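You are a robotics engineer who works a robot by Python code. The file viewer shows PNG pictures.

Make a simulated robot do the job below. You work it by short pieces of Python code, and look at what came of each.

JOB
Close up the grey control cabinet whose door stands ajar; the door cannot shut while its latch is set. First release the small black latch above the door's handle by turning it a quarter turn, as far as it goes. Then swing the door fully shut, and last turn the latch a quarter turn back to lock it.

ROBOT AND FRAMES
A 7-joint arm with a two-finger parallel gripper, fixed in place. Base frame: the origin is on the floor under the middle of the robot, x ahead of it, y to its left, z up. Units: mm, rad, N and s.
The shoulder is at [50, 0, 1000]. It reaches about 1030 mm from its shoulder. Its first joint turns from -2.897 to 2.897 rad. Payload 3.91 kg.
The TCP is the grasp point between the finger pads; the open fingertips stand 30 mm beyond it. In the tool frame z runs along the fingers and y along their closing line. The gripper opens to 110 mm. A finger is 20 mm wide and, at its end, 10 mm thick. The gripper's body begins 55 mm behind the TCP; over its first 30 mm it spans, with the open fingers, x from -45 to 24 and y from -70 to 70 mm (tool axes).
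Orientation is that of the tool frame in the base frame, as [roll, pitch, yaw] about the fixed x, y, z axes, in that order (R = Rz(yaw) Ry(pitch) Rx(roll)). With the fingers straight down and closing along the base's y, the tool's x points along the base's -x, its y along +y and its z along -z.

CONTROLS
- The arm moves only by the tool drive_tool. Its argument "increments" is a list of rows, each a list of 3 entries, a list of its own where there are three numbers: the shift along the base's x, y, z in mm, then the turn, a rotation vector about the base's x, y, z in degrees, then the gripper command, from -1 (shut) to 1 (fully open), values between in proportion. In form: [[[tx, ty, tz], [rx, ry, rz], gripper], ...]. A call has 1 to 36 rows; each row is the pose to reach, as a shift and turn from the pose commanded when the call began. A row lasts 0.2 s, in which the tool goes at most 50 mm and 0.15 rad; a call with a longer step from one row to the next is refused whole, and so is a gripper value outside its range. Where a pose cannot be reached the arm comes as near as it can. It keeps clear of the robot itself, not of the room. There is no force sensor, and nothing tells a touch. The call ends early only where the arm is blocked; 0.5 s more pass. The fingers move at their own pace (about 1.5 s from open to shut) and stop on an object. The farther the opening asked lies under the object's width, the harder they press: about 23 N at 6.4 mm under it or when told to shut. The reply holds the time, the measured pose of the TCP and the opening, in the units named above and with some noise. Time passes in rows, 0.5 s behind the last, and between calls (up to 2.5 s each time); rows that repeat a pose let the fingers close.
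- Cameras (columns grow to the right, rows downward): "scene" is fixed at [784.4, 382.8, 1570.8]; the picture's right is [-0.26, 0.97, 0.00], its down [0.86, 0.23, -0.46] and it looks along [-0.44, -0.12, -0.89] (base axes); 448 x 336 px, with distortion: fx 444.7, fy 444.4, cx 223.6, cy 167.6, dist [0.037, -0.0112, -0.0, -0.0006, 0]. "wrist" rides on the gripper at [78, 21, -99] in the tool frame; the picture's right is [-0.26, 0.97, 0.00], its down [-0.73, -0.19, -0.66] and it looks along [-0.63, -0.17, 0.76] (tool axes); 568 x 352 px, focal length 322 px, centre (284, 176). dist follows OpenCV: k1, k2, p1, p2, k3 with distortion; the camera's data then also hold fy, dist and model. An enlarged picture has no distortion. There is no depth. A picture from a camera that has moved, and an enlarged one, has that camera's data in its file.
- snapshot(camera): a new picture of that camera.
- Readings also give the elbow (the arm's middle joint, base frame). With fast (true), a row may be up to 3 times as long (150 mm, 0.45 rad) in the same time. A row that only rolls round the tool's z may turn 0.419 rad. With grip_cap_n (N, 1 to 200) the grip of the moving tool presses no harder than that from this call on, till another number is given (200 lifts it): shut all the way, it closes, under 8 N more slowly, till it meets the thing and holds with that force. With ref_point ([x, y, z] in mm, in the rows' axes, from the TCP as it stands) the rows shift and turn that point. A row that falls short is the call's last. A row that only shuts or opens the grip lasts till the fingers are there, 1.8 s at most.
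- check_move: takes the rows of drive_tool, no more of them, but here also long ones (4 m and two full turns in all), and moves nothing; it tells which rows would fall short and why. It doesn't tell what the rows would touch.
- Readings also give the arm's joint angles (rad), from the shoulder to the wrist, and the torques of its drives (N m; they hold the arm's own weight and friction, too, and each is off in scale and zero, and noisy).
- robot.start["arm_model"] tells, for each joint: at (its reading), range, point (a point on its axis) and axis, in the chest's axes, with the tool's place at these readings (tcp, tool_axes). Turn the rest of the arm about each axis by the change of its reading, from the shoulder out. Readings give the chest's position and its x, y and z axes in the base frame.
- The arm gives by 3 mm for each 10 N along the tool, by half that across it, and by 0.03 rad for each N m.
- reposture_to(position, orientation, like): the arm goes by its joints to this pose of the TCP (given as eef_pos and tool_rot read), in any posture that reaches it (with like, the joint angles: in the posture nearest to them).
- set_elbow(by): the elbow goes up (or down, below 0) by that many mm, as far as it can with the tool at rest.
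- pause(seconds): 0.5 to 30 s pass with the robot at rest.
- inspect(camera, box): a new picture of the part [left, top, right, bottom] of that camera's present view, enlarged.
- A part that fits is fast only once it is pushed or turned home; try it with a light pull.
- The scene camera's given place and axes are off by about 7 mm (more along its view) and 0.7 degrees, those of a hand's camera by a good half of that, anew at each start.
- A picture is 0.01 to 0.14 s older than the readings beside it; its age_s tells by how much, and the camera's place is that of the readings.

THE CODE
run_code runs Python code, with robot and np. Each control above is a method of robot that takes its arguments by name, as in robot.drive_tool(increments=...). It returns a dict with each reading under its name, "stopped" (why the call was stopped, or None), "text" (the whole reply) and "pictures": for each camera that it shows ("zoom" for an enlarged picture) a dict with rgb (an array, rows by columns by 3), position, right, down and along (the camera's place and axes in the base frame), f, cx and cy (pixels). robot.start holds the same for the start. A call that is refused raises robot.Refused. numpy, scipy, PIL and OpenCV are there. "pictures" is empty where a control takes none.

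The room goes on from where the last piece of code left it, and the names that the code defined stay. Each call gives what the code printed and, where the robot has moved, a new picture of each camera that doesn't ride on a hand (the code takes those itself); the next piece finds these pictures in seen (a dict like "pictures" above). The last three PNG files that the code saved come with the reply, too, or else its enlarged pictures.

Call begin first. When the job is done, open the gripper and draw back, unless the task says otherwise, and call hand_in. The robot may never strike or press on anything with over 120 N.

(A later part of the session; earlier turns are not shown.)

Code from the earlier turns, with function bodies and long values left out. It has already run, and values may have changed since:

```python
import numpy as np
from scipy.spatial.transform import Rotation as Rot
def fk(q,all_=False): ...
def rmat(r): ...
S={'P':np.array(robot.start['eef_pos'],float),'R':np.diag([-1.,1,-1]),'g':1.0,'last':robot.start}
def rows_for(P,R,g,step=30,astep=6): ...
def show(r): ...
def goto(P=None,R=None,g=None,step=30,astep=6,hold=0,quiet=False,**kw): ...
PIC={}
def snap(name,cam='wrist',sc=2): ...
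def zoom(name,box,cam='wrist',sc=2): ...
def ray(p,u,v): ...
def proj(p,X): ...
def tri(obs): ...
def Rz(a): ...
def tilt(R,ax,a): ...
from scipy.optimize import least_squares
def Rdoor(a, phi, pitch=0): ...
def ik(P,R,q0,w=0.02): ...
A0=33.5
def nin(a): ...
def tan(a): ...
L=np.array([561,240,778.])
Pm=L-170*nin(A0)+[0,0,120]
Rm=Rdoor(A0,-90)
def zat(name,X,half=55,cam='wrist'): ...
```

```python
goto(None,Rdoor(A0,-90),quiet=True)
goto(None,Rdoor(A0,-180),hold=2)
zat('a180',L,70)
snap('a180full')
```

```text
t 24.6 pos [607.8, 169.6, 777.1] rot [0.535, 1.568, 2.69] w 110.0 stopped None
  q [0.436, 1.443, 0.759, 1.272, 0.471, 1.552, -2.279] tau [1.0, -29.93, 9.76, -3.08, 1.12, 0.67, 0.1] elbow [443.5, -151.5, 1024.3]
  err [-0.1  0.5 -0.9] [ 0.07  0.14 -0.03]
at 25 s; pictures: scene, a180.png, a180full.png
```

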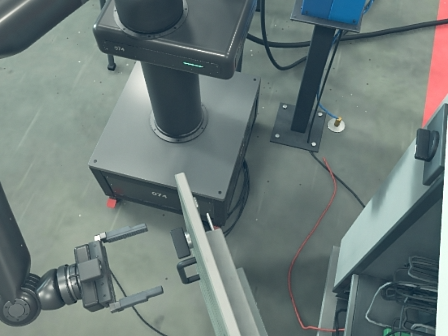

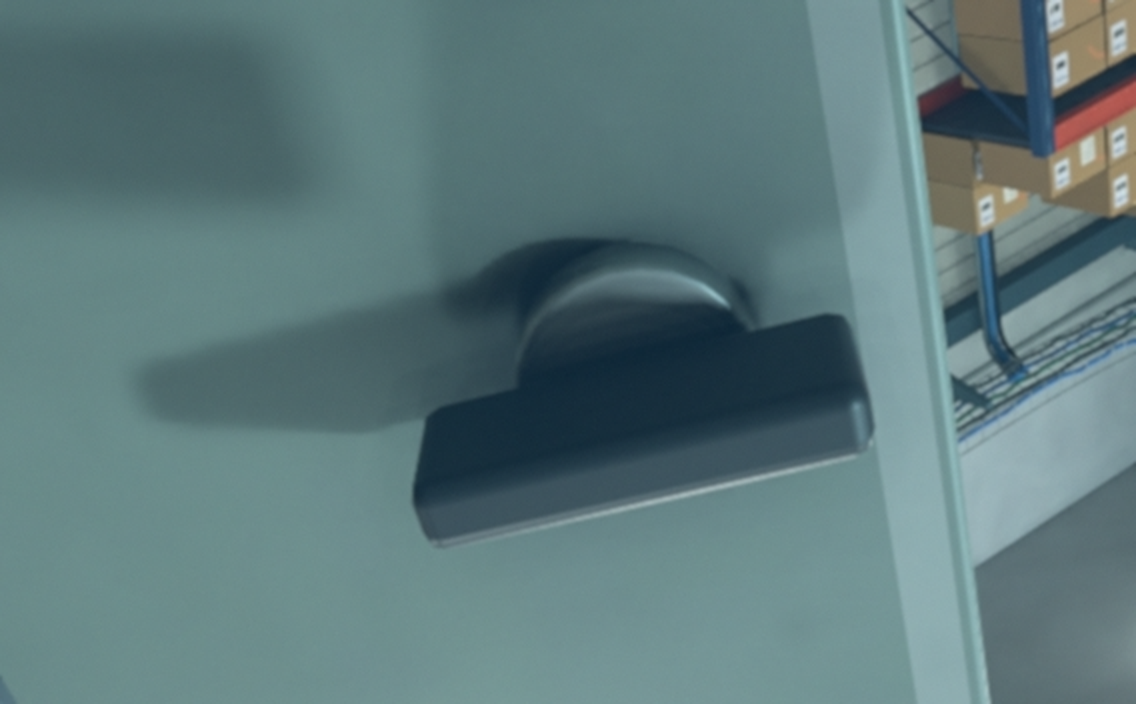

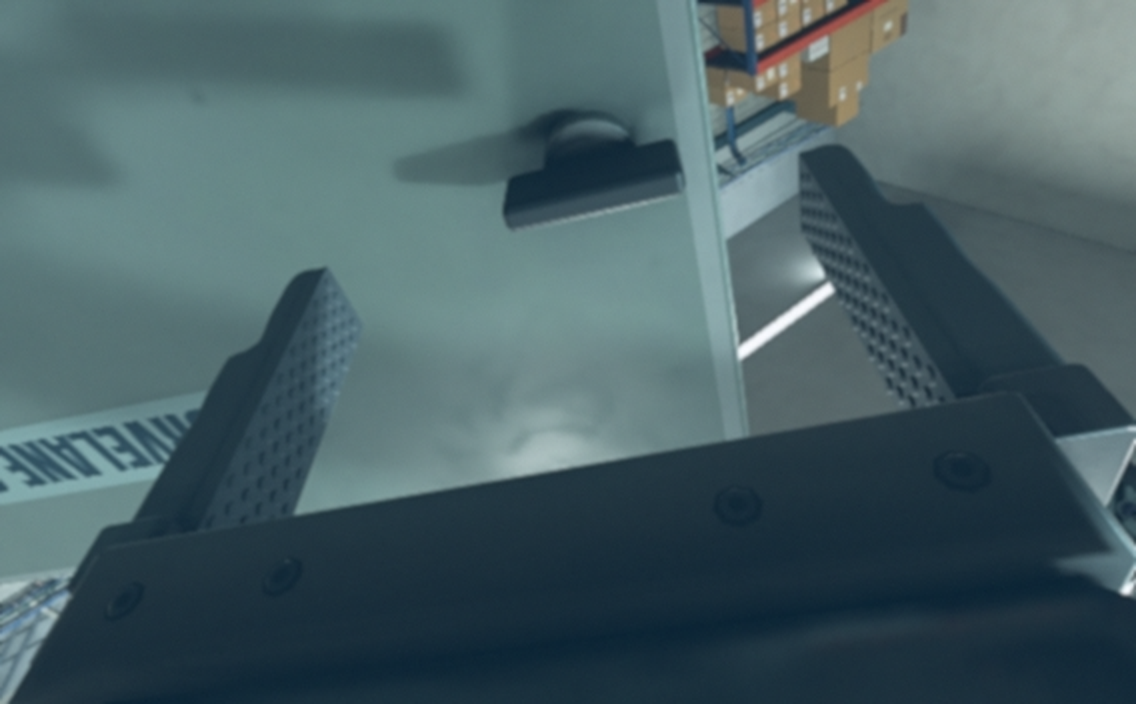

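```python
# nominal camera in tool frame
r0=robot.snapshot(camera='wrist');pc=r0['pictures']['wrist']
Rt_=rmat(S['last']);Ct=Rt_.T@(pc['position']-np.array(S['last']['eef_pos']));Rc=Rt_.T@np.c_[pc['right'],pc['down'],pc['along']]
print(Ct,Rc.T)
Ct=np.array([78,21,-99.])
def corr(p,c):
    if 'dist' in p: return p
    M=np.c_[p['right'],p['down'],p['along']];M2=M@Rot.from_rotvec(c[3:6],degrees=True).as_matrix()
    q=dict(p);q['position']=p['position']+M@c[:3];q['right'],q['down'],q['along']=M2.T;return q
OBS={
'F':[('a90',578,68),('a0',231,371),('a180',869,423),('w2a',570,191),('w1z',551,455)],
'H':[('a90',686,522),('a0',696,238),('a180',425,520),('w2a',235,348),('w1z',395,525)],
'spot2':[('w4',543,317),('a0full',902,143),('a180full',198,97),('w2',445,90),('w1z',219,579)],
'spot':[('w2b',360,171),('w1',343,432),('w3',604,57)],
'lab1':[('w2b',468,311),('w3',766,170),('w4',784,364)],
'lab2':[('w2b',471,388),('w3',781,249),('w4',866,351)],
'lab3':[('w2b',258,387),('w3',515,277)],
'green':[('w2b',98,226),('w1',147,475),('w3b',454,601)],
'hm':[('w2b',112,65),('w1',207,374),('w3b',439,62)],
'ht':[('w2b',73,527),('w3a',486,236)],
'hfoot':[('w1z',476,372),('w4',349,147),('a0full',624,326)],
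}
def ba(OBS,sp=3.,sr=0.35):
    names=list(OBS);X0=[tri([(n,u/2,v/2) for n,u,v in OBS[k]])[0] for k in names]
    def f(x):
        c=x[:6];o=[c[:3]/sp,c[3:]/sr]
        for i,k in enumerate(names):
            X=x[6+3*i:9+3*i]
            for n,u,v in OBS[k]:
                p=corr(PIC[n],c);d=np.linalg.norm(X-p['position'])
                sig=np.hypot(0.7/d,0.002)*p['f']
                o.append((proj(p,X)-[u/2-0.25,v/2-0.25])/sig)
        return np.concatenate(o)
    s=least_squares(f,np.r_[np.zeros(6),np.ravel(X0)],loss='soft_l1')
    print('cal',s.x[:6],'rms',np.sqrt(np.mean(s.fun**2)))
    return s.x[:6],{k:s.x[6+3*i:9+3*i] for i,k in enumerate(names)}
CAL,PT=ba(OBS)
for k,v in PT.items(): print(k,v,'n',round(v@nin(A0),1),'t',round(v@tan(A0),1))
print('bar',np.linalg.norm(PT['F']-PT['H']),(PT['F']+PT['H'])/2)
pcc=corr(pc,CAL)
for y in(-55,55):
    for x in (10,-10): 
        X=np.array(S['last']['eef_pos'])+Rt_@[x,y,30];print(x,y,proj(pc,X)*2,proj(pcc,X)*2)
```

```text
[ 77.1   21.29 -97.65] [[-0.26  0.97 -0.  ]
 [-0.73 -0.2  -0.65]
 [-0.63 -0.17  0.76]]
cal [ 0.57  1.17 -4.11 -0.2   0.46  0.29] rms 0.8168531502081885
F [540.34 210.18 790.28] n -123.0 t 566.6
H [583.5  241.73 790.09] n -120.5 t 620.0
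spot2 [639.1  318.31 739.65] n -87.3 t 708.6
spot [770.27 409.06 718.67] n -84.0 t 868.1
lab1 [692.62 353.89 854.94] n -87.2 t 772.9
lab2 [694.72 364.28 900.47] n -79.7 t 780.4
lab3 [857.43 468.34 855.56] n -82.7 t 973.5
green [1044.69  595.91  643.13] n -79.7 t 1200.1
hm [1043.29  595.25  471.17] n -79.5 t 1198.5
ht [1039.44  584.06  922.29] n -86.7 t 1189.1
hfoot [552.46 256.26 689.98] n -91.2 t 602.1
bar 53.464003939096386 [561.92 225.95 790.18]
10 -55 [327.42 269.12] [324.98 265.1 ]
-10 -55 [366.18 332.63] [363.1 327.3]
10 55 [806.88 153.06] [790.5  150.48]
-10 55 [808.94 234.62] [793.62 229.67]
at 25 s; pictures: none, as the robot has not moved
```

```python
OBS['lab2']=OBS['lab2'][:2]
CAL,PT=ba(OBS)
for k,v in PT.items(): print(k,v,'n',round(v@nin(A0),1),'t',round(v@tan(A0),1))
pp=np.array([PT[k][:2] for k in ('spot2','spot','lab1','lab2','lab3')]);print(np.degrees(np.arctan(np.polyfit(pp[:,0],pp[:,1],1)[0])))
LF=(PT['F']+PT['H'])/2;print(LF)
A1=34.0
def gw(w): return w/55-1
goto(LF-55*nin(A1),Rdoor(A1,-90),g=gw(36),hold=4)
snap('b1')
zoom('b1s',[130,190,250,280],'scene')
```

```text
cal [ 0.56  1.05 -4.85 -0.27  0.46  0.32] rms 0.609424966448132
F [540.14 210.32 790.36] n -122.7 t 566.5
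H [583.46 242.   790.15] n -120.2 t 620.1
spot2 [639.28 318.94 739.44] n -86.9 t 709.1
spot [770.29 408.64 719.38] n -84.4 t 867.9
lab1 [692.69 353.66 855.21] n -87.4 t 772.8
lab2 [694.27 352.67 905.98] n -89.1 t 773.6
lab3 [857.43 467.42 856.26] n -83.5 t 973.0
green [1044.61  595.33  643.94] n -80.1 t 1199.7
hm [1043.06  594.71  472.12] n -79.8 t 1198.0
ht [1039.31  582.77  923.01] n -87.7 t 1188.3
hfoot [552.24 256.7  689.57] n -90.7 t 602.2
34.536450531266674
[561.8  226.16 790.26]
t 28.7 pos [592.5, 182.1, 791.7] rot [1.57, 0.002, -2.552] w 36.1 stopped None
  q [0.258, 1.278, 0.436, 1.353, 0.766, 1.644, -0.908] tau [1.06, -29.55, 7.29, -5.28, 0.74, 0.94, -0.04] elbow [453.2, -87.9, 1090.7]
  err [-0.1  1.5  1.4] [ 0.1  -0.07 -0.22]
at 29 s; pictures: scene, b1.png, b1s.png
```

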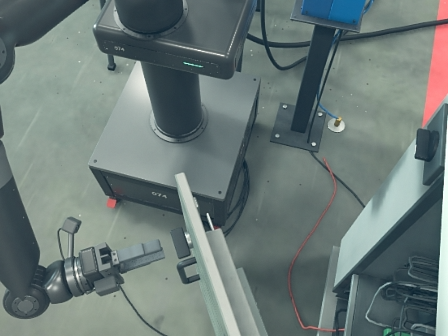

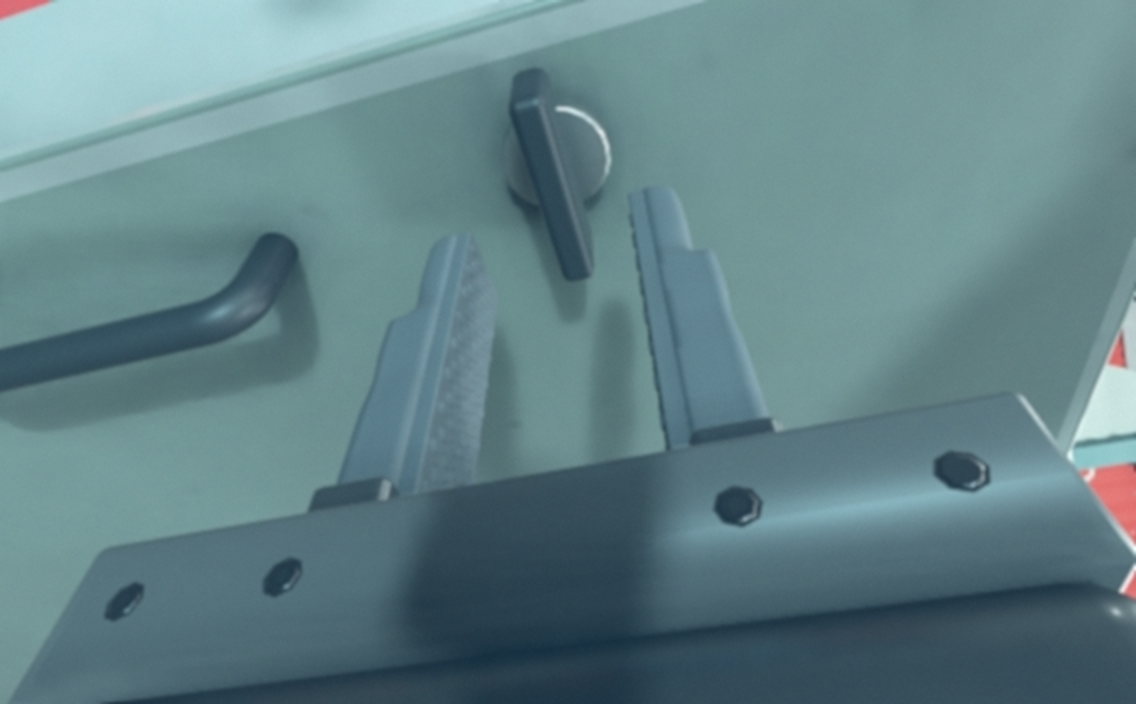

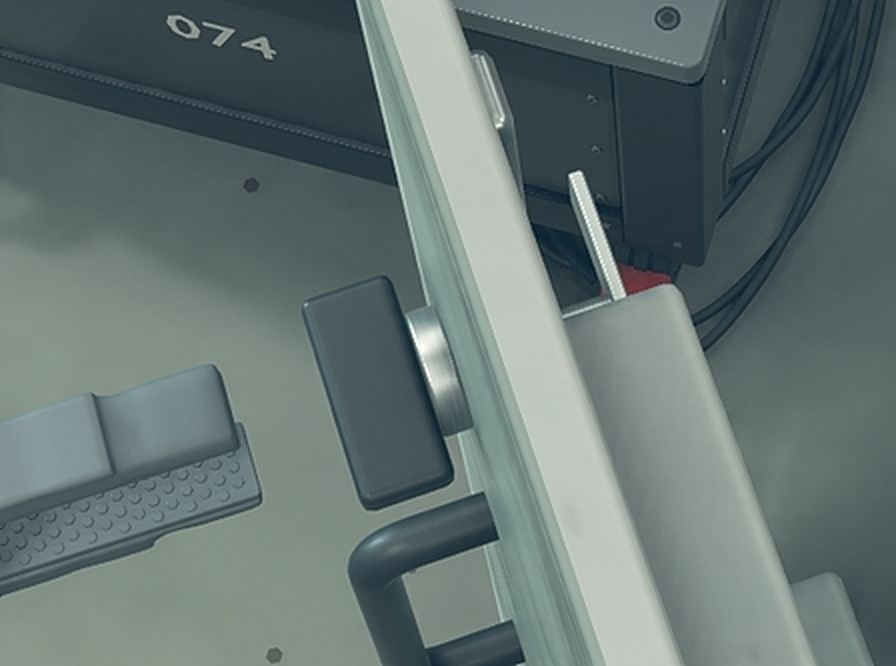

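```python
goto(LF-13*nin(A1)+[0,0,-0.7],Rdoor(A1,-90),step=10,hold=2)
snap('b2')
zoom('b2s',[130,190,250,280],'scene')
```

```text
t 30.2 pos [568.7, 217.2, 788.1] rot [1.57, 0.002, -2.552] w 36.1 stopped None
  q [0.234, 1.258, 0.459, 1.442, 0.789, 1.562, -0.939] tau [1.33, -29.25, 7.34, -5.29, 0.69, 1.08, 0.0] elbow [454.9, -76.0, 1096.0]
  err [-0.4  1.8 -1.5] [ 0.1  -0.07 -0.22]
at 30 s; pictures: scene, b2.png, b2s.png
```

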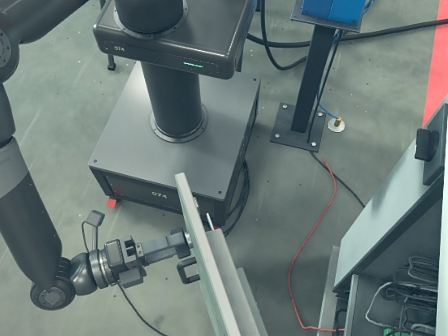

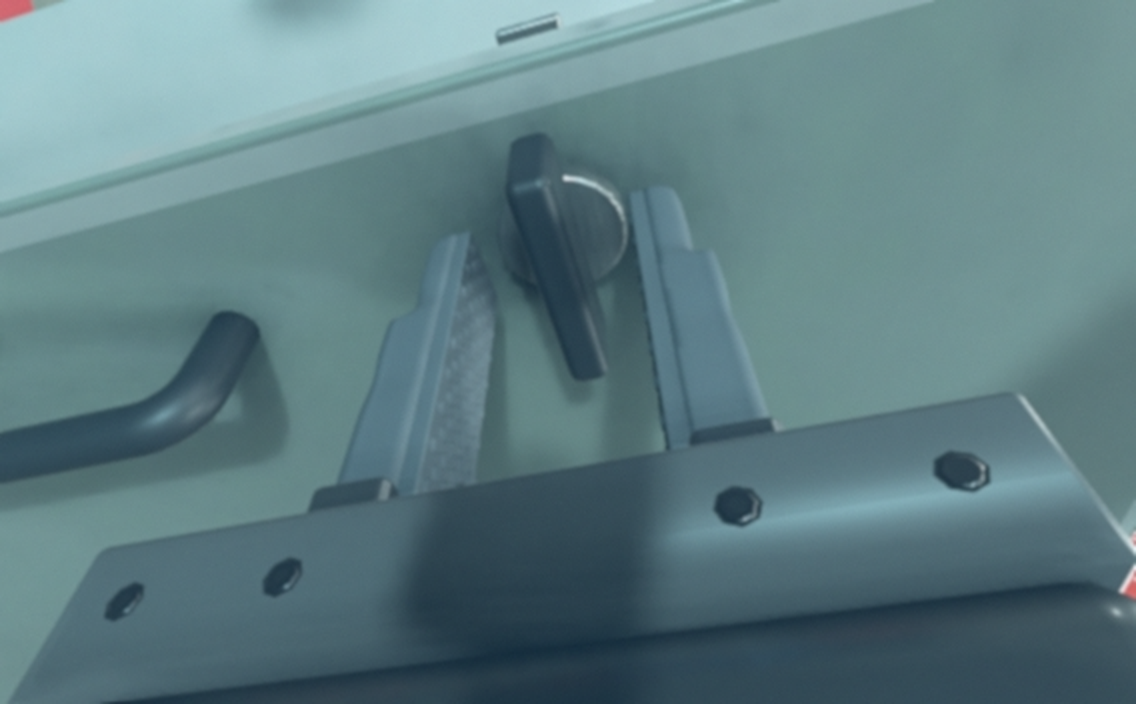

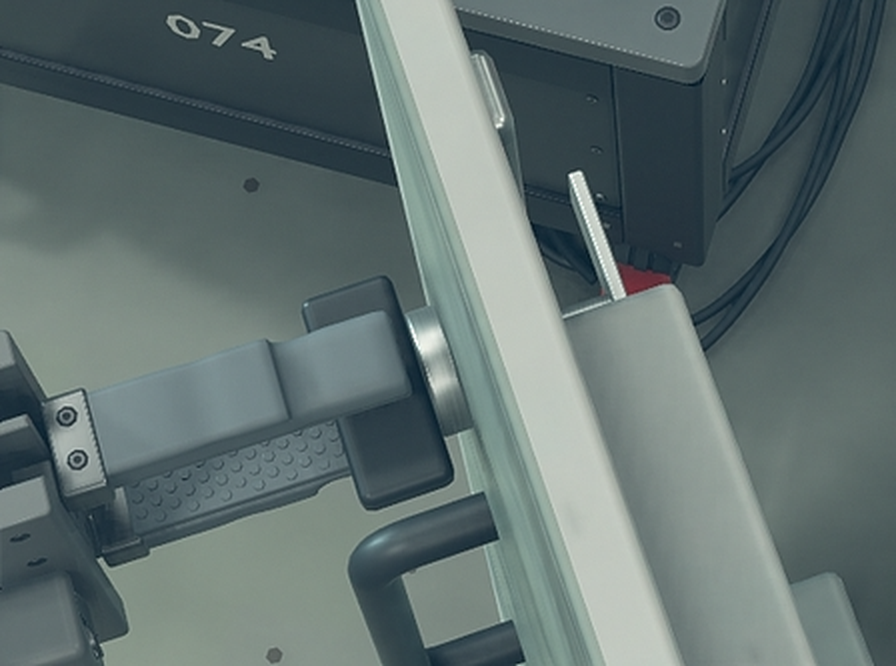

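```python
goto(S['P']+[0,0,1.2],g=-1,hold=3)
snap('c0')
PG=S['P'].copy()
for d in (-2,-4):
    goto(None,Rdoor(A1,-90+d),hold=1)
snap('c1')
zoom('c1s',[130,190,250,280],'scene')
```

```text
t 31.6 pos [568.0, 216.8, 789.6] rot [1.571, 0.0, -2.552] w 9.8 stopped None
  q [0.234, 1.255, 0.459, 1.443, 0.789, 1.562, -0.937] tau [1.45, -32.53, 10.15, -5.07, 1.51, 2.15, 0.06] elbow [452.8, -78.2, 1099.3]
  err [-1.1  1.4 -1.2] [-0.01 -0.01 -0.22]
t 32.3 pos [568.0, 216.8, 789.7] rot [1.572, 0.031, -2.551] w 9.8 stopped None
  q [0.237, 1.257, 0.464, 1.443, 0.785, 1.559, -0.963] tau [1.23, -35.09, 12.59, -6.0, 2.38, 3.08, 0.02] elbow [452.9, -78.6, 1094.9]
  err [-1.1  1.4 -1.1] [-0.18  0.15 -0.16]
t 32.8 pos [568.0, 216.8, 789.7] rot [1.573, 0.066, -2.552] w 9.8 stopped None
  q [0.243, 1.258, 0.473, 1.443, 0.778, 1.555, -0.998] tau [1.63, -35.36, 12.38, -6.68, 2.49, 3.36, -0.01] elbow [451.4, -81.7, 1092.8]
  err [-1.1  1.4 -1.1] [-0.23  0.11 -0.23]
at 33 s; pictures: scene, c0.png, c1.png, c1s.png
```

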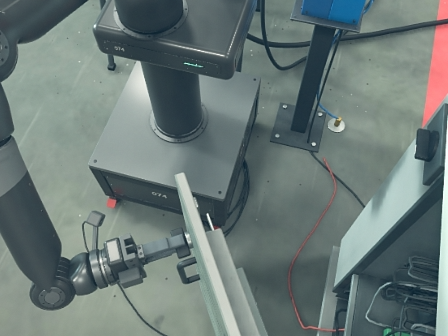

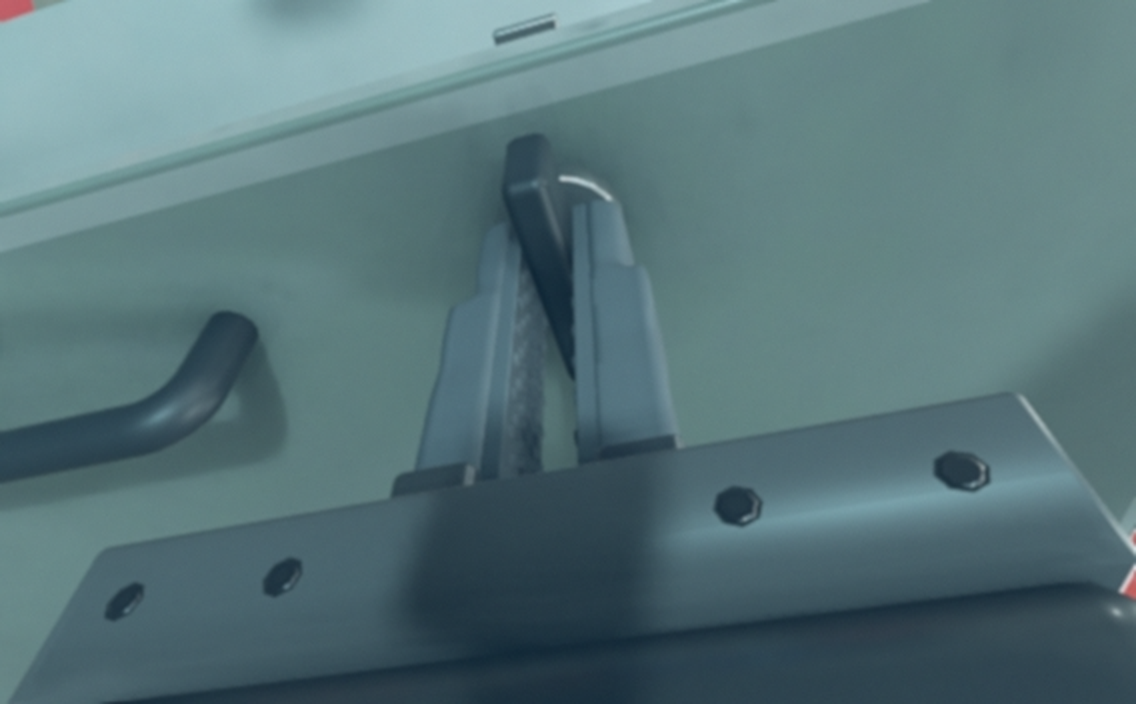

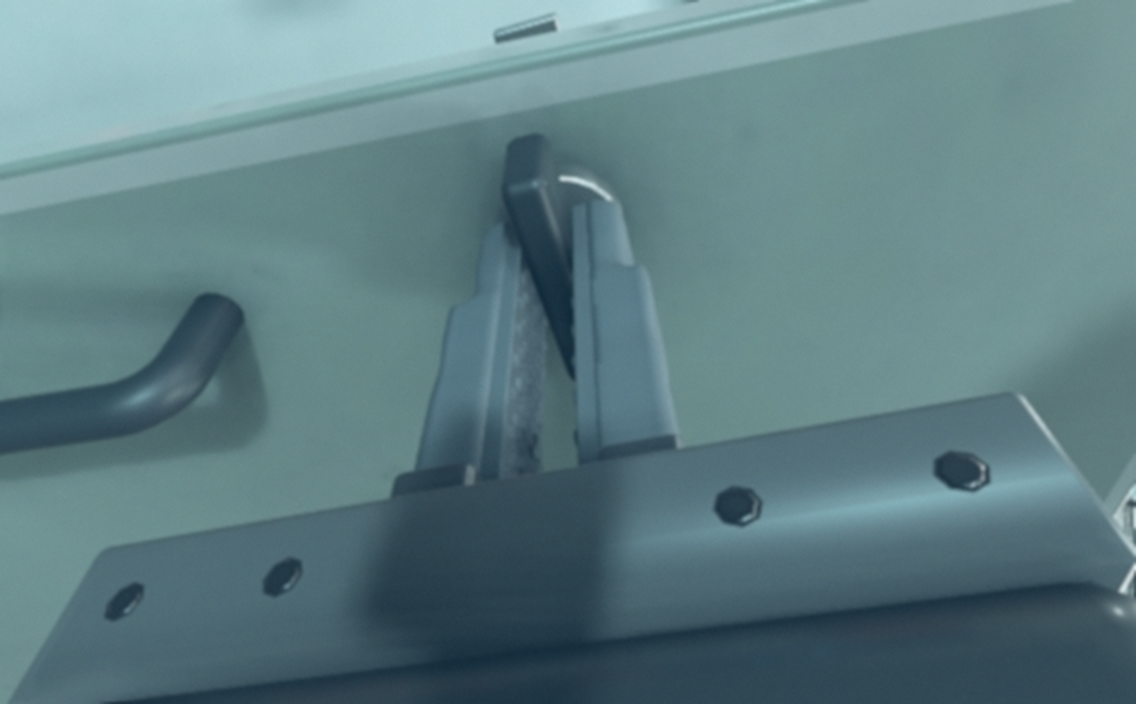

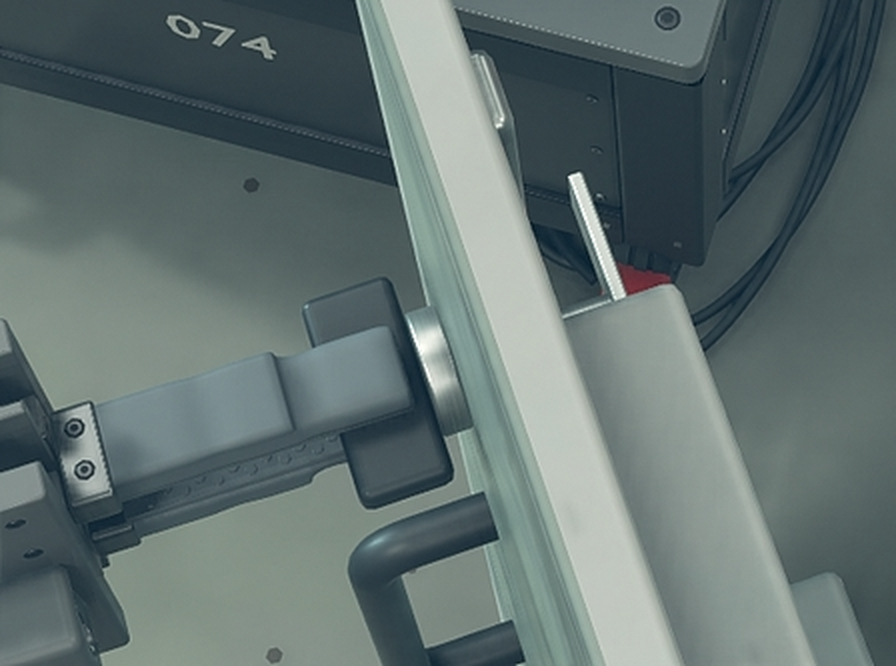

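```python
goto(S['P']+[0,0,-1.0],hold=1)
for d in (-10,-20,-35,-50,-65,-78):
    r=goto(None,Rdoor(A1,-90+d),hold=1,astep=4)
    if abs(r['joint torques'][6])>0.4 or r['grip_width']>11: print('resist');break
snap('c2')
zoom('c2s',[130,190,250,280],'scene')
```

```text
t 33.3 pos [568.0, 216.8, 789.6] rot [1.572, 0.067, -2.552] w 9.8 stopped None
  q [0.243, 1.26, 0.473, 1.443, 0.778, 1.555, -0.998] tau [1.17, -34.48, 11.52, -5.61, 2.35, 2.59, -0.1] elbow [451.4, -81.7, 1092.8]
  err [-1.1  1.4 -0.2] [-0.15  0.1  -0.22]
t 34.1 pos [569.0, 215.6, 790.9] rot [1.57, 0.169, -2.552] w 9.8 stopped None
  q [0.255, 1.267, 0.494, 1.44, 0.761, 1.548, -1.087] tau [1.76, -33.53, 11.82, -3.88, 1.39, 3.1, -0.06] elbow [454.1, -89.9, 1090.2]
  err [-0.1  0.2  1.1] [-0.14  0.29 -0.21]
t 35.2 pos [568.7, 216.0, 790.8] rot [1.566, 0.343, -2.552] w 9.8 stopped None
  q [0.279, 1.283, 0.531, 1.44, 0.733, 1.532, -1.244] tau [1.68, -31.24, 9.26, -5.05, 1.32, 1.97, -0.02] elbow [450.7, -93.4, 1086.7]
  err [-0.4  0.6  1. ] [ 0.02  0.43 -0.13]
t 36.2 pos [569.1, 215.7, 790.7] rot [1.562, 0.608, -2.552] w 9.8 stopped None
  q [0.312, 1.306, 0.586, 1.435, 0.684, 1.511, -1.475] tau [1.6, -30.47, 10.61, -3.62, 0.72, 2.19, -0.04] elbow [449.8, -105.8, 1078.0]
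  err [0.  0.3 0.9] [0.25 0.37 0.07]
t 37.4 pos [569.4, 215.4, 790.8] rot [1.561, 0.877, -2.551] w 9.9 stopped None
  q [0.346, 1.328, 0.644, 1.433, 0.632, 1.487, -1.707] tau [1.78, -32.53, 12.42, -3.73, 1.73, 2.26, -0.1] elbow [446.5, -116.4, 1067.8]
  err [0.3 0.  1. ] [ 0.44 -0.01  0.27]
t 38.5 pos [568.9, 216.1, 790.8] rot [1.567, 1.133, -2.549] w 9.9 stopped None
  q [0.372, 1.347, 0.691, 1.435, 0.588, 1.464, -1.937] tau [3.33, -31.65, 12.02, -2.82, 1.11, 2.84, -0.06] elbow [447.4, -130.2, 1060.8]
  err [-0.2  0.7  1. ] [0.03 0.12 0.15]
t 39.6 pos [569.6, 216.2, 790.0] rot [1.56, 1.362, -2.551] w 9.8 stopped None
  q [0.4, 1.374, 0.742, 1.431, 0.539, 1.447, -2.129] tau [1.29, -29.54, 12.41, -3.18, 1.38, 1.42, -0.08] elbow [445.0, -137.1, 1053.7]
  err [0.5 0.8 0.2] [0.13 0.04 0.44]
at 40 s; pictures: scene, c2.png, c2s.png
```

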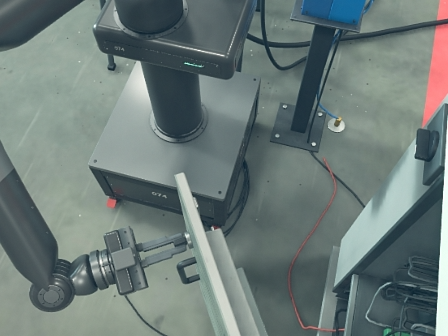

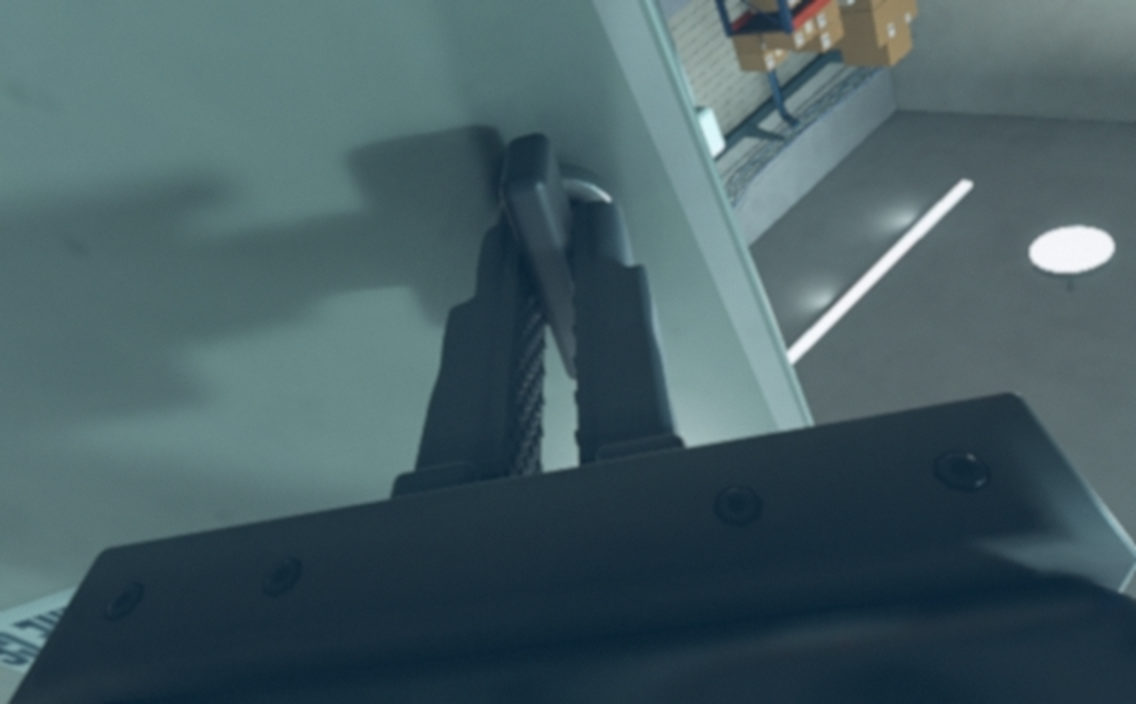

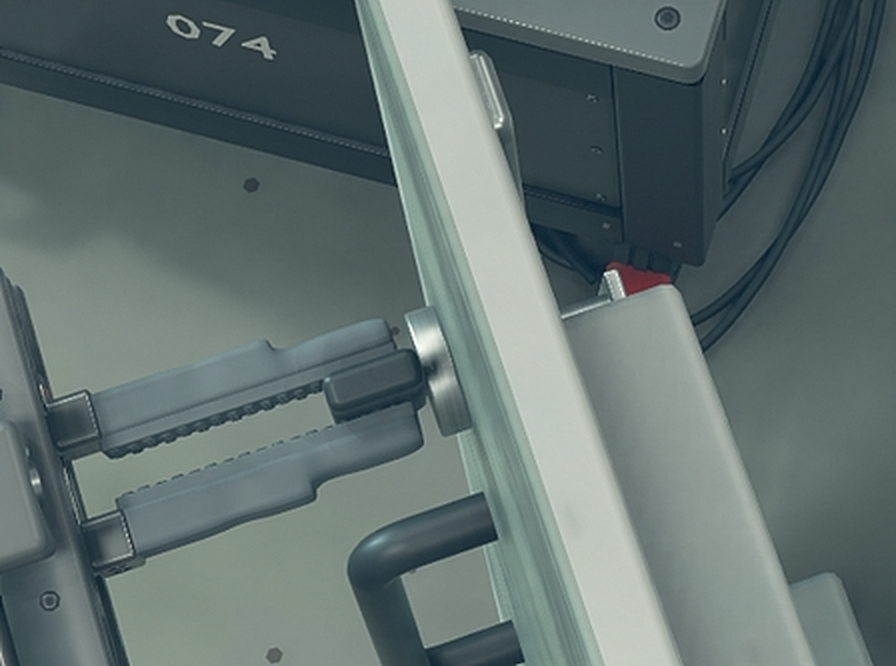

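```python
for d in (-84,-88,-90,-91.5,-93,-94.5):
    r=goto(None,Rdoor(A1,-90+d),hold=1,astep=3)
    print(d)
    if abs(r['joint torques'][6])>0.22 or r['grip_width']>10.4: print('resist');break
snap('c3')
zoom('c3s',[130,190,250,280],'scene')
```

```text
t 40.2 pos [569.6, 216.3, 790.0] rot [1.544, 1.46, -2.563] w 9.8 stopped None
  q [0.41, 1.386, 0.764, 1.429, 0.517, 1.442, -2.213] tau [2.2, -29.18, 11.95, -3.32, 1.5, 1.47, -0.02] elbow [442.8, -140.9, 1047.5]
  err [0.5 0.9 0.2] [-0.05  0.38  0.68]
-84
t 40.9 pos [569.4, 218.2, 790.0] rot [1.596, 1.536, -2.508] w 9.8 stopped None
  q [0.419, 1.393, 0.782, 1.433, 0.499, 1.429, -2.274] tau [0.95, -29.03, 12.78, -3.01, 1.57, 1.5, -0.07] elbow [443.3, -145.5, 1049.6]
  err [0.3 2.8 0.2] [-0.04 -0.03  0.86]
-88
t 41.4 pos [569.3, 218.2, 790.0] rot [1.708, 1.564, -2.398] w 9.8 stopped None
  q [0.422, 1.396, 0.789, 1.431, 0.492, 1.428, -2.299] tau [2.31, -28.95, 11.54, -3.1, 1.45, 1.27, -0.08] elbow [443.8, -146.5, 1043.4]
  err [0.2 2.8 0.2] [-0.26  0.29  0.74]
-90
t 41.9 pos [569.3, 218.2, 790.1] rot [-1.665, 1.565, 0.515] w 9.8 stopped None
  q [0.424, 1.398, 0.792, 1.431, 0.49, 1.428, -2.309] tau [1.26, -29.24, 13.08, -2.6, 1.37, 1.41, -0.55] elbow [444.1, -145.6, 1044.4]
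  err [0.2 2.8 0.3] [-0.69  0.95  0.9 ]
-91.5
resist
at 42 s; pictures: scene, c3.png, c3s.png
```

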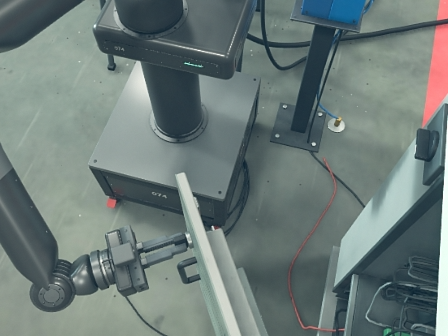

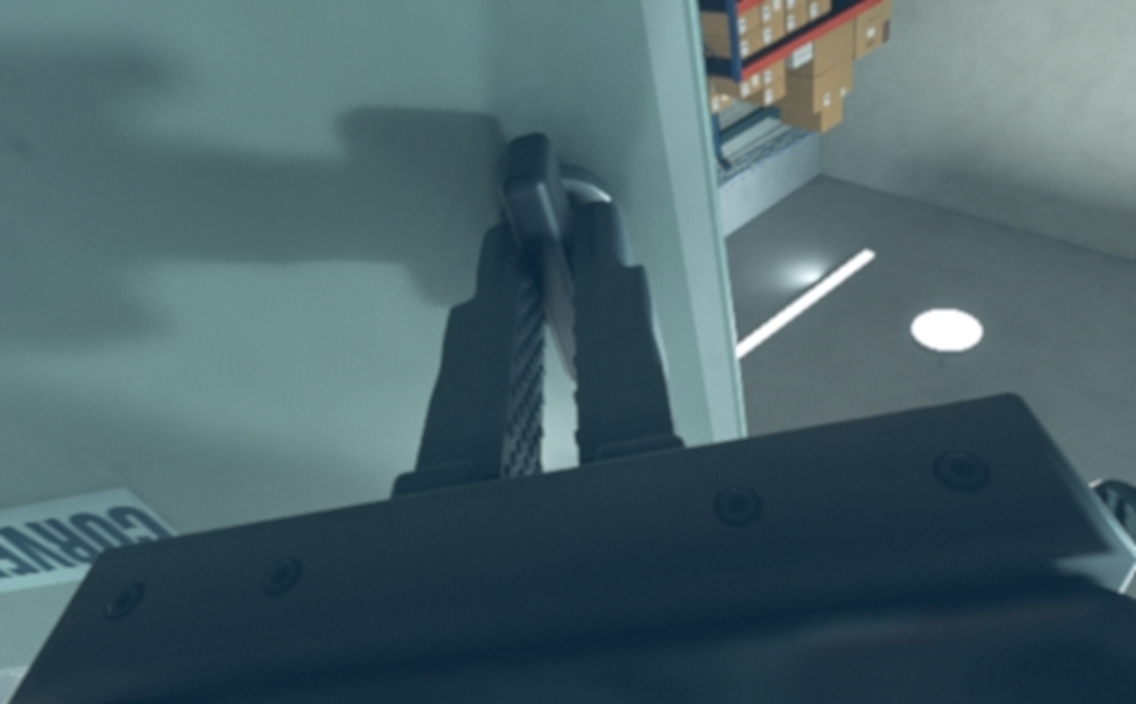

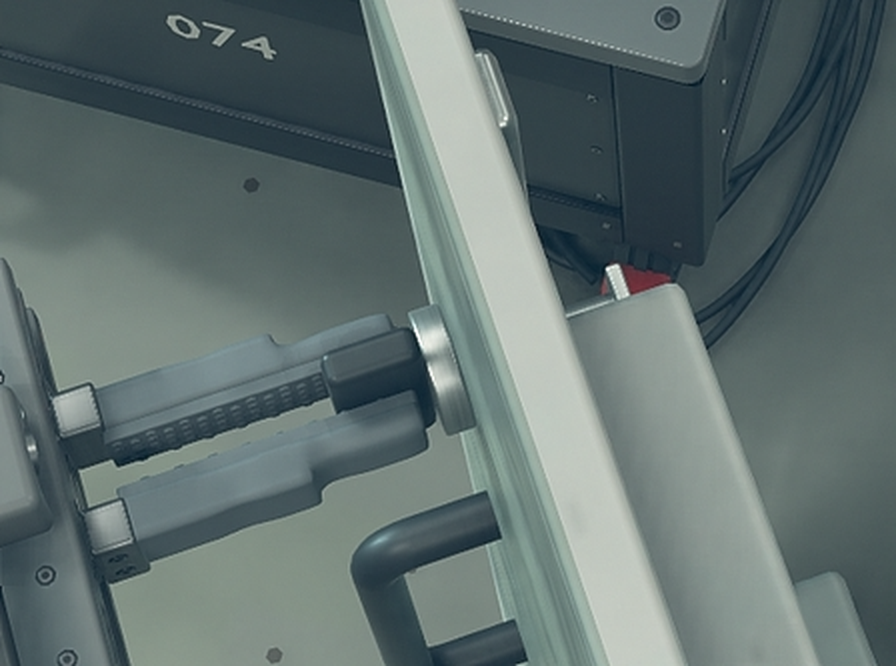

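```python
goto(None,Rdoor(A1,-180.4),hold=1)
goto(g=gw(40),hold=3)
goto(S['P']-75*nin(A1),step=15)
goto(None,Rdoor(A1,-90),quiet=True,astep=8)
goto(None,Rdoor(A1,0),astep=8,hold=1)
snap('d0')
goto(S['P']+[0,0,-130],hold=2)
snap('d1')
zoom('d1s',[130,190,270,300],'scene')
```

```text
t 42.4 pos [569.5, 217.9, 790.1] rot [-2.938, 1.569, -0.762] w 9.8 stopped None
  q [0.424, 1.396, 0.791, 1.433, 0.49, 1.426, -2.304] tau [2.81, -29.3, 12.05, -4.36, 1.81, 1.11, -0.18] elbow [444.1, -145.6, 1044.4]
  err [0.4 2.5 0.3] [-0.3   0.26  0.68]
t 44.6 pos [568.0, 217.1, 789.1] rot [-1.373, 1.564, 0.79] w 40.0 stopped None
  q [0.431, 1.4, 0.792, 1.438, 0.496, 1.415, -2.314] tau [0.97, -28.24, 10.89, -2.92, 0.93, 0.81, 0.03] elbow [442.1, -145.1, 1044.7]
  err [-1.1  1.7 -0.7] [ 0.05  0.06 -0.07]
t 46.0 pos [611.2, 152.6, 791.0] rot [-1.547, 1.564, 0.617] w 40.0 stopped None
  q [0.452, 1.421, 0.752, 1.267, 0.473, 1.59, -2.279] tau [0.97, -29.17, 10.06, -3.61, 0.97, 0.81, 0.03] elbow [437.1, -159.9, 1034.5]
  err [ 0.2 -0.6  1.2] [ 0.    0.01 -0.01]
t 51.6 pos [611.1, 154.0, 789.1] rot [0.619, -1.567, -1.601] w 40.0 stopped None
  q [0.14, 1.267, 0.188, 1.271, 0.918, 1.817, 0.588] tau [1.42, -30.5, 4.39, -6.51, 0.75, 1.05, -0.04] elbow [456.6, -50.2, 1090.4]
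  err [ 0.1  0.8 -0.7] [ 0.22 -0.01 -0.26]
t 53.3 pos [609.0, 154.5, 660.9] rot [2.08, -1.568, -3.06] w 40.0 stopped None
  q [0.119, 1.548, 0.178, 1.021, 0.88, 1.81, 0.55] tau [0.82, -31.21, 4.1, -5.74, 0.75, 0.93, 0.09] elbow [467.3, -43.6, 969.9]
  err [-2.   1.3  1.1] [ 0.01 -0.16 -0.15]
at 53 s; pictures: scene, d0.png, d1.png, d1s.png
```

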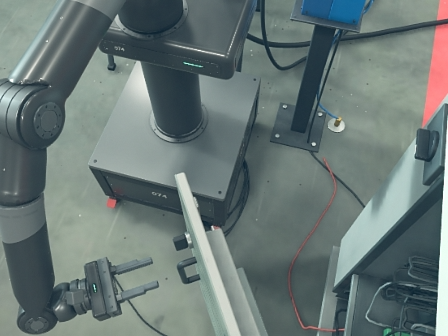

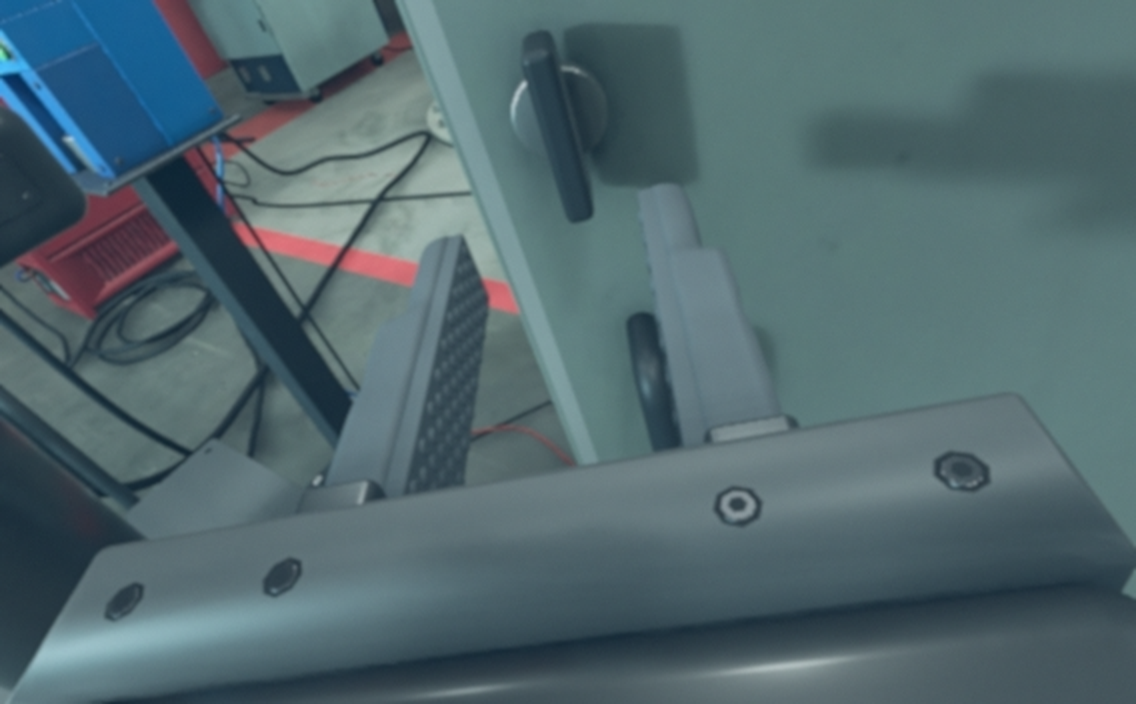

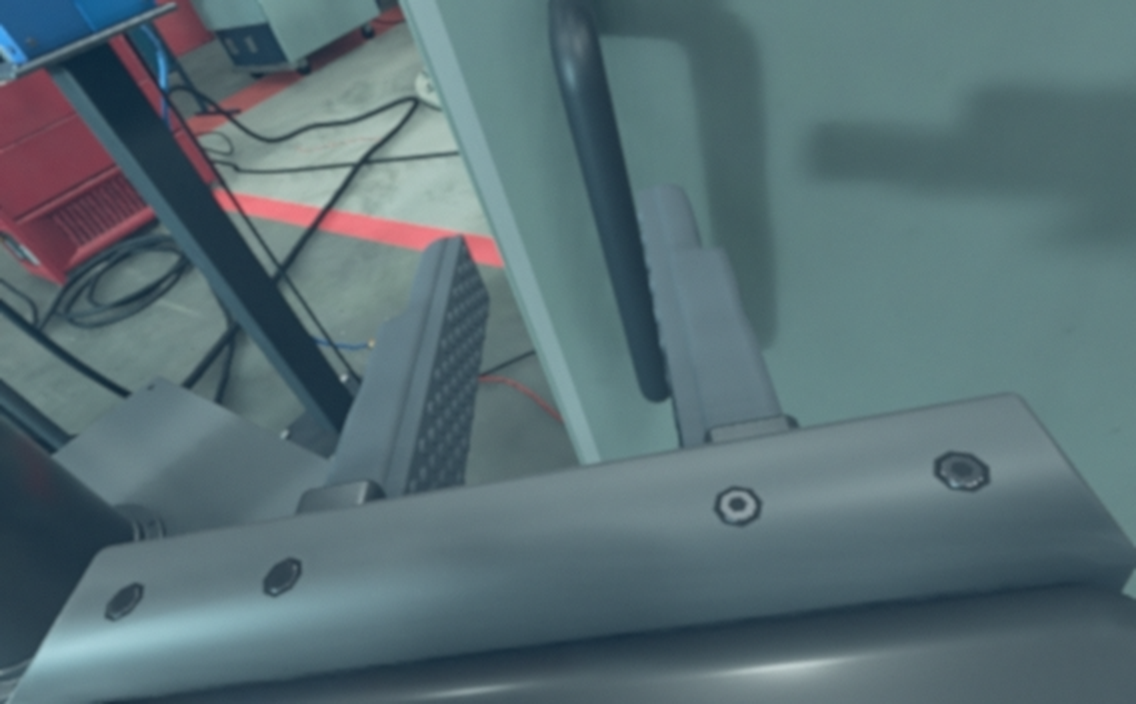

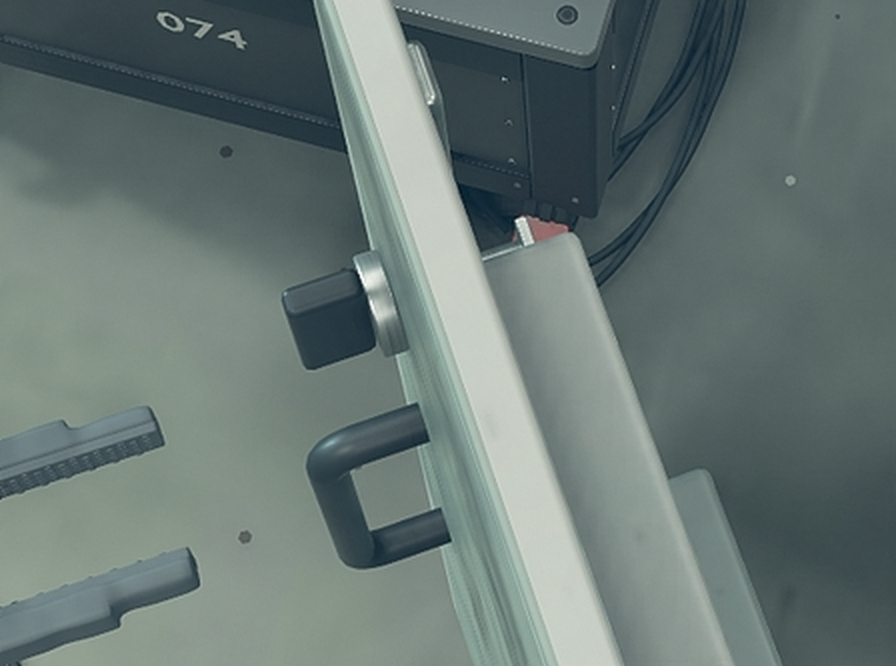

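```python
def vline(obs):
    A=[];b=[]
    for n,u,v in obs:
        o,d=ray(corr(PIC[n],CAL),u/2-.25,v/2-.25);m=np.array([-d[1],d[0]]);m/=np.linalg.norm(m);A.append(m);b.append(m@o[:2])
    A=np.array(A);b=np.array(b);X=np.linalg.lstsq(A,b,rcond=None)[0];return X,A@X-b
def tric(obs):
    for n,u,v in obs: PIC[n+'_c']=corr(PIC[n],CAL)
    return tri([(n+'_c',u/2-.25,v/2-.25) for n,u,v in obs])
HB,res=vline([('w4',170,229),('w1z',428,230),('d1',613,210),('b1',100,351),('b2',60,447)]);print(HB,res)
HB3=np.r_[HB,0];print('n',HB3@nin(A0),'t',HB3@tan(A0))
print('low foot',tric([('w4',56,228),('w1z',464,172)]))
HG,res=vline([('w3b',439,62),('w3b',466,680),('w2b',104,150),('w2b',87,380),('w1',213,362),('w3a',486,300)]);print(HG,res)
print(np.linalg.norm(HG-HB))
zoom('e1',[300,170,448,336],'scene')
zoom('e2',[370,90,448,220],'scene')
```

```text
[572.8 228.3] [-1.62 -0.29  0.87 -0.19  1.38]
n -125.76755164409064 t 603.65584566883
low foot (array([553.19, 254.05, 551.68]), [0.3, 0.3])
[1040.54  587.52] [-0.13 -0.96  0.34 -0.25 -0.08  1.08]
589.7645866185483
at 53 s; pictures: e1.png, e2.png
```

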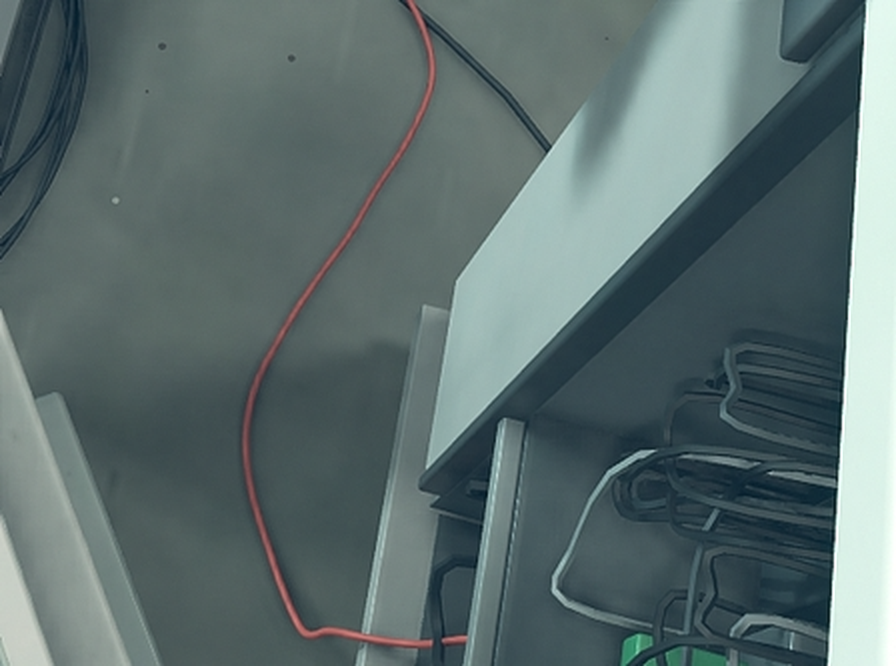

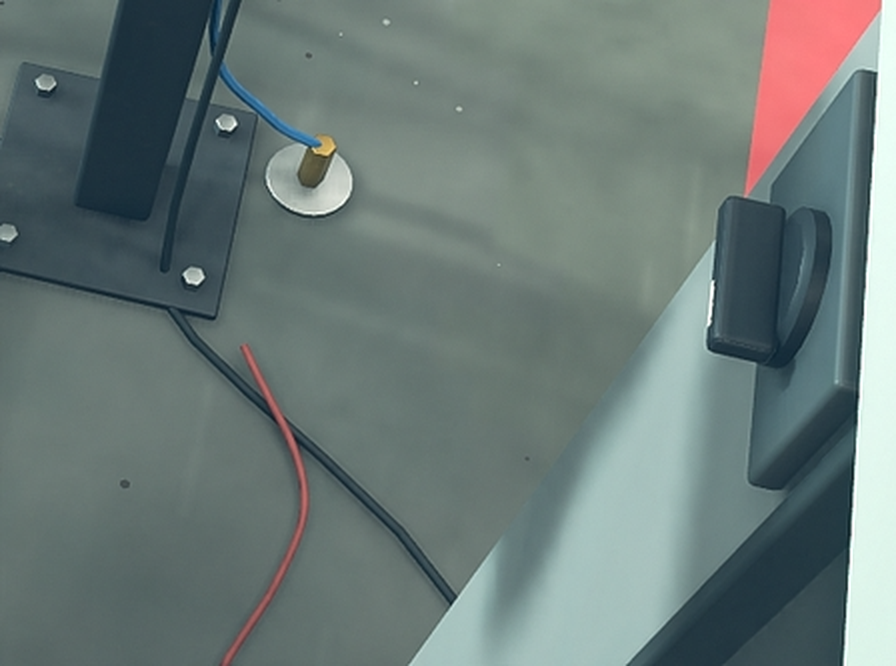

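```python
def atz(n,u,v,z,c=False):
    p=corr(PIC[n],CAL);o,d=ray(p,u/2-.25,v/2-.25);return o+d*(z-o[2])/d[2]
a,b=atz('e2',881,10,1000),atz('e1',829,660,1000);print(a,b,np.degrees(np.arctan2(*(b-a)[[1,0]])))
a,b=atz('e1',423,306,40),atz('e1',358,660,40);print(a,b,np.degrees(np.arctan2(*(b-a)[[1,0]])))
HB3=np.array([572.6,229.0,650])
goto(HB3-60*nin(A1),Rdoor(A1,0),g=gw(50),step=15)
goto(HB3-10*nin(A1),Rdoor(A1,0),step=12,hold=1)
snap('f0')
zoom('f0s',[130,190,270,300],'scene')
HG3=np.r_[HG,650]
def arc(P,R,da,H=None):
    H=HG3 if H is None else H
    M=Rz(-da);return H+M@(P-H),M@R
rows=[]
for da in np.arange(2,38,2):
    P,R=arc(S['P'],S['R'],da);rows.append([(P-S['P']).tolist(),[0,0,-float(da)],-1])
print(robot.check_move(increments=rows)['text'])
```

```text
[ 283.91  622.32 1000.  ] [ 659.05  618.21 1000.  ] -0.6277581197463601
[235.22 648.07  40.  ] [541.81 640.32  40.  ] -1.4475170609400092
t 54.3 pos [606.9, 179.6, 650.9] rot [2.127, -1.569, -3.106] w 49.8 stopped None
  q [0.089, 1.569, 0.195, 1.005, 0.894, 1.782, 0.56] tau [1.34, -31.76, 4.77, -5.45, 0.63, 0.96, -0.14] elbow [469.3, -31.0, 965.7]
  err [0.7 0.3 0.9] [ 0.   -0.1  -0.09]
t 55.9 pos [578.7, 219.4, 651.1] rot [2.22, -1.568, 3.083] w 49.8 stopped None
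  q [0.054, 1.525, 0.22, 1.141, 0.911, 1.686, 0.506] tau [1.06, -30.01, 4.9, -5.11, 0.64, 1.03, 0.05] elbow [470.0, -15.7, 982.0]
  err [ 0.5 -1.3  1.1] [-0.01 -0.16 -0.16]
every row is in reach
at 56 s; pictures: scene, f0.png, f0s.png
```

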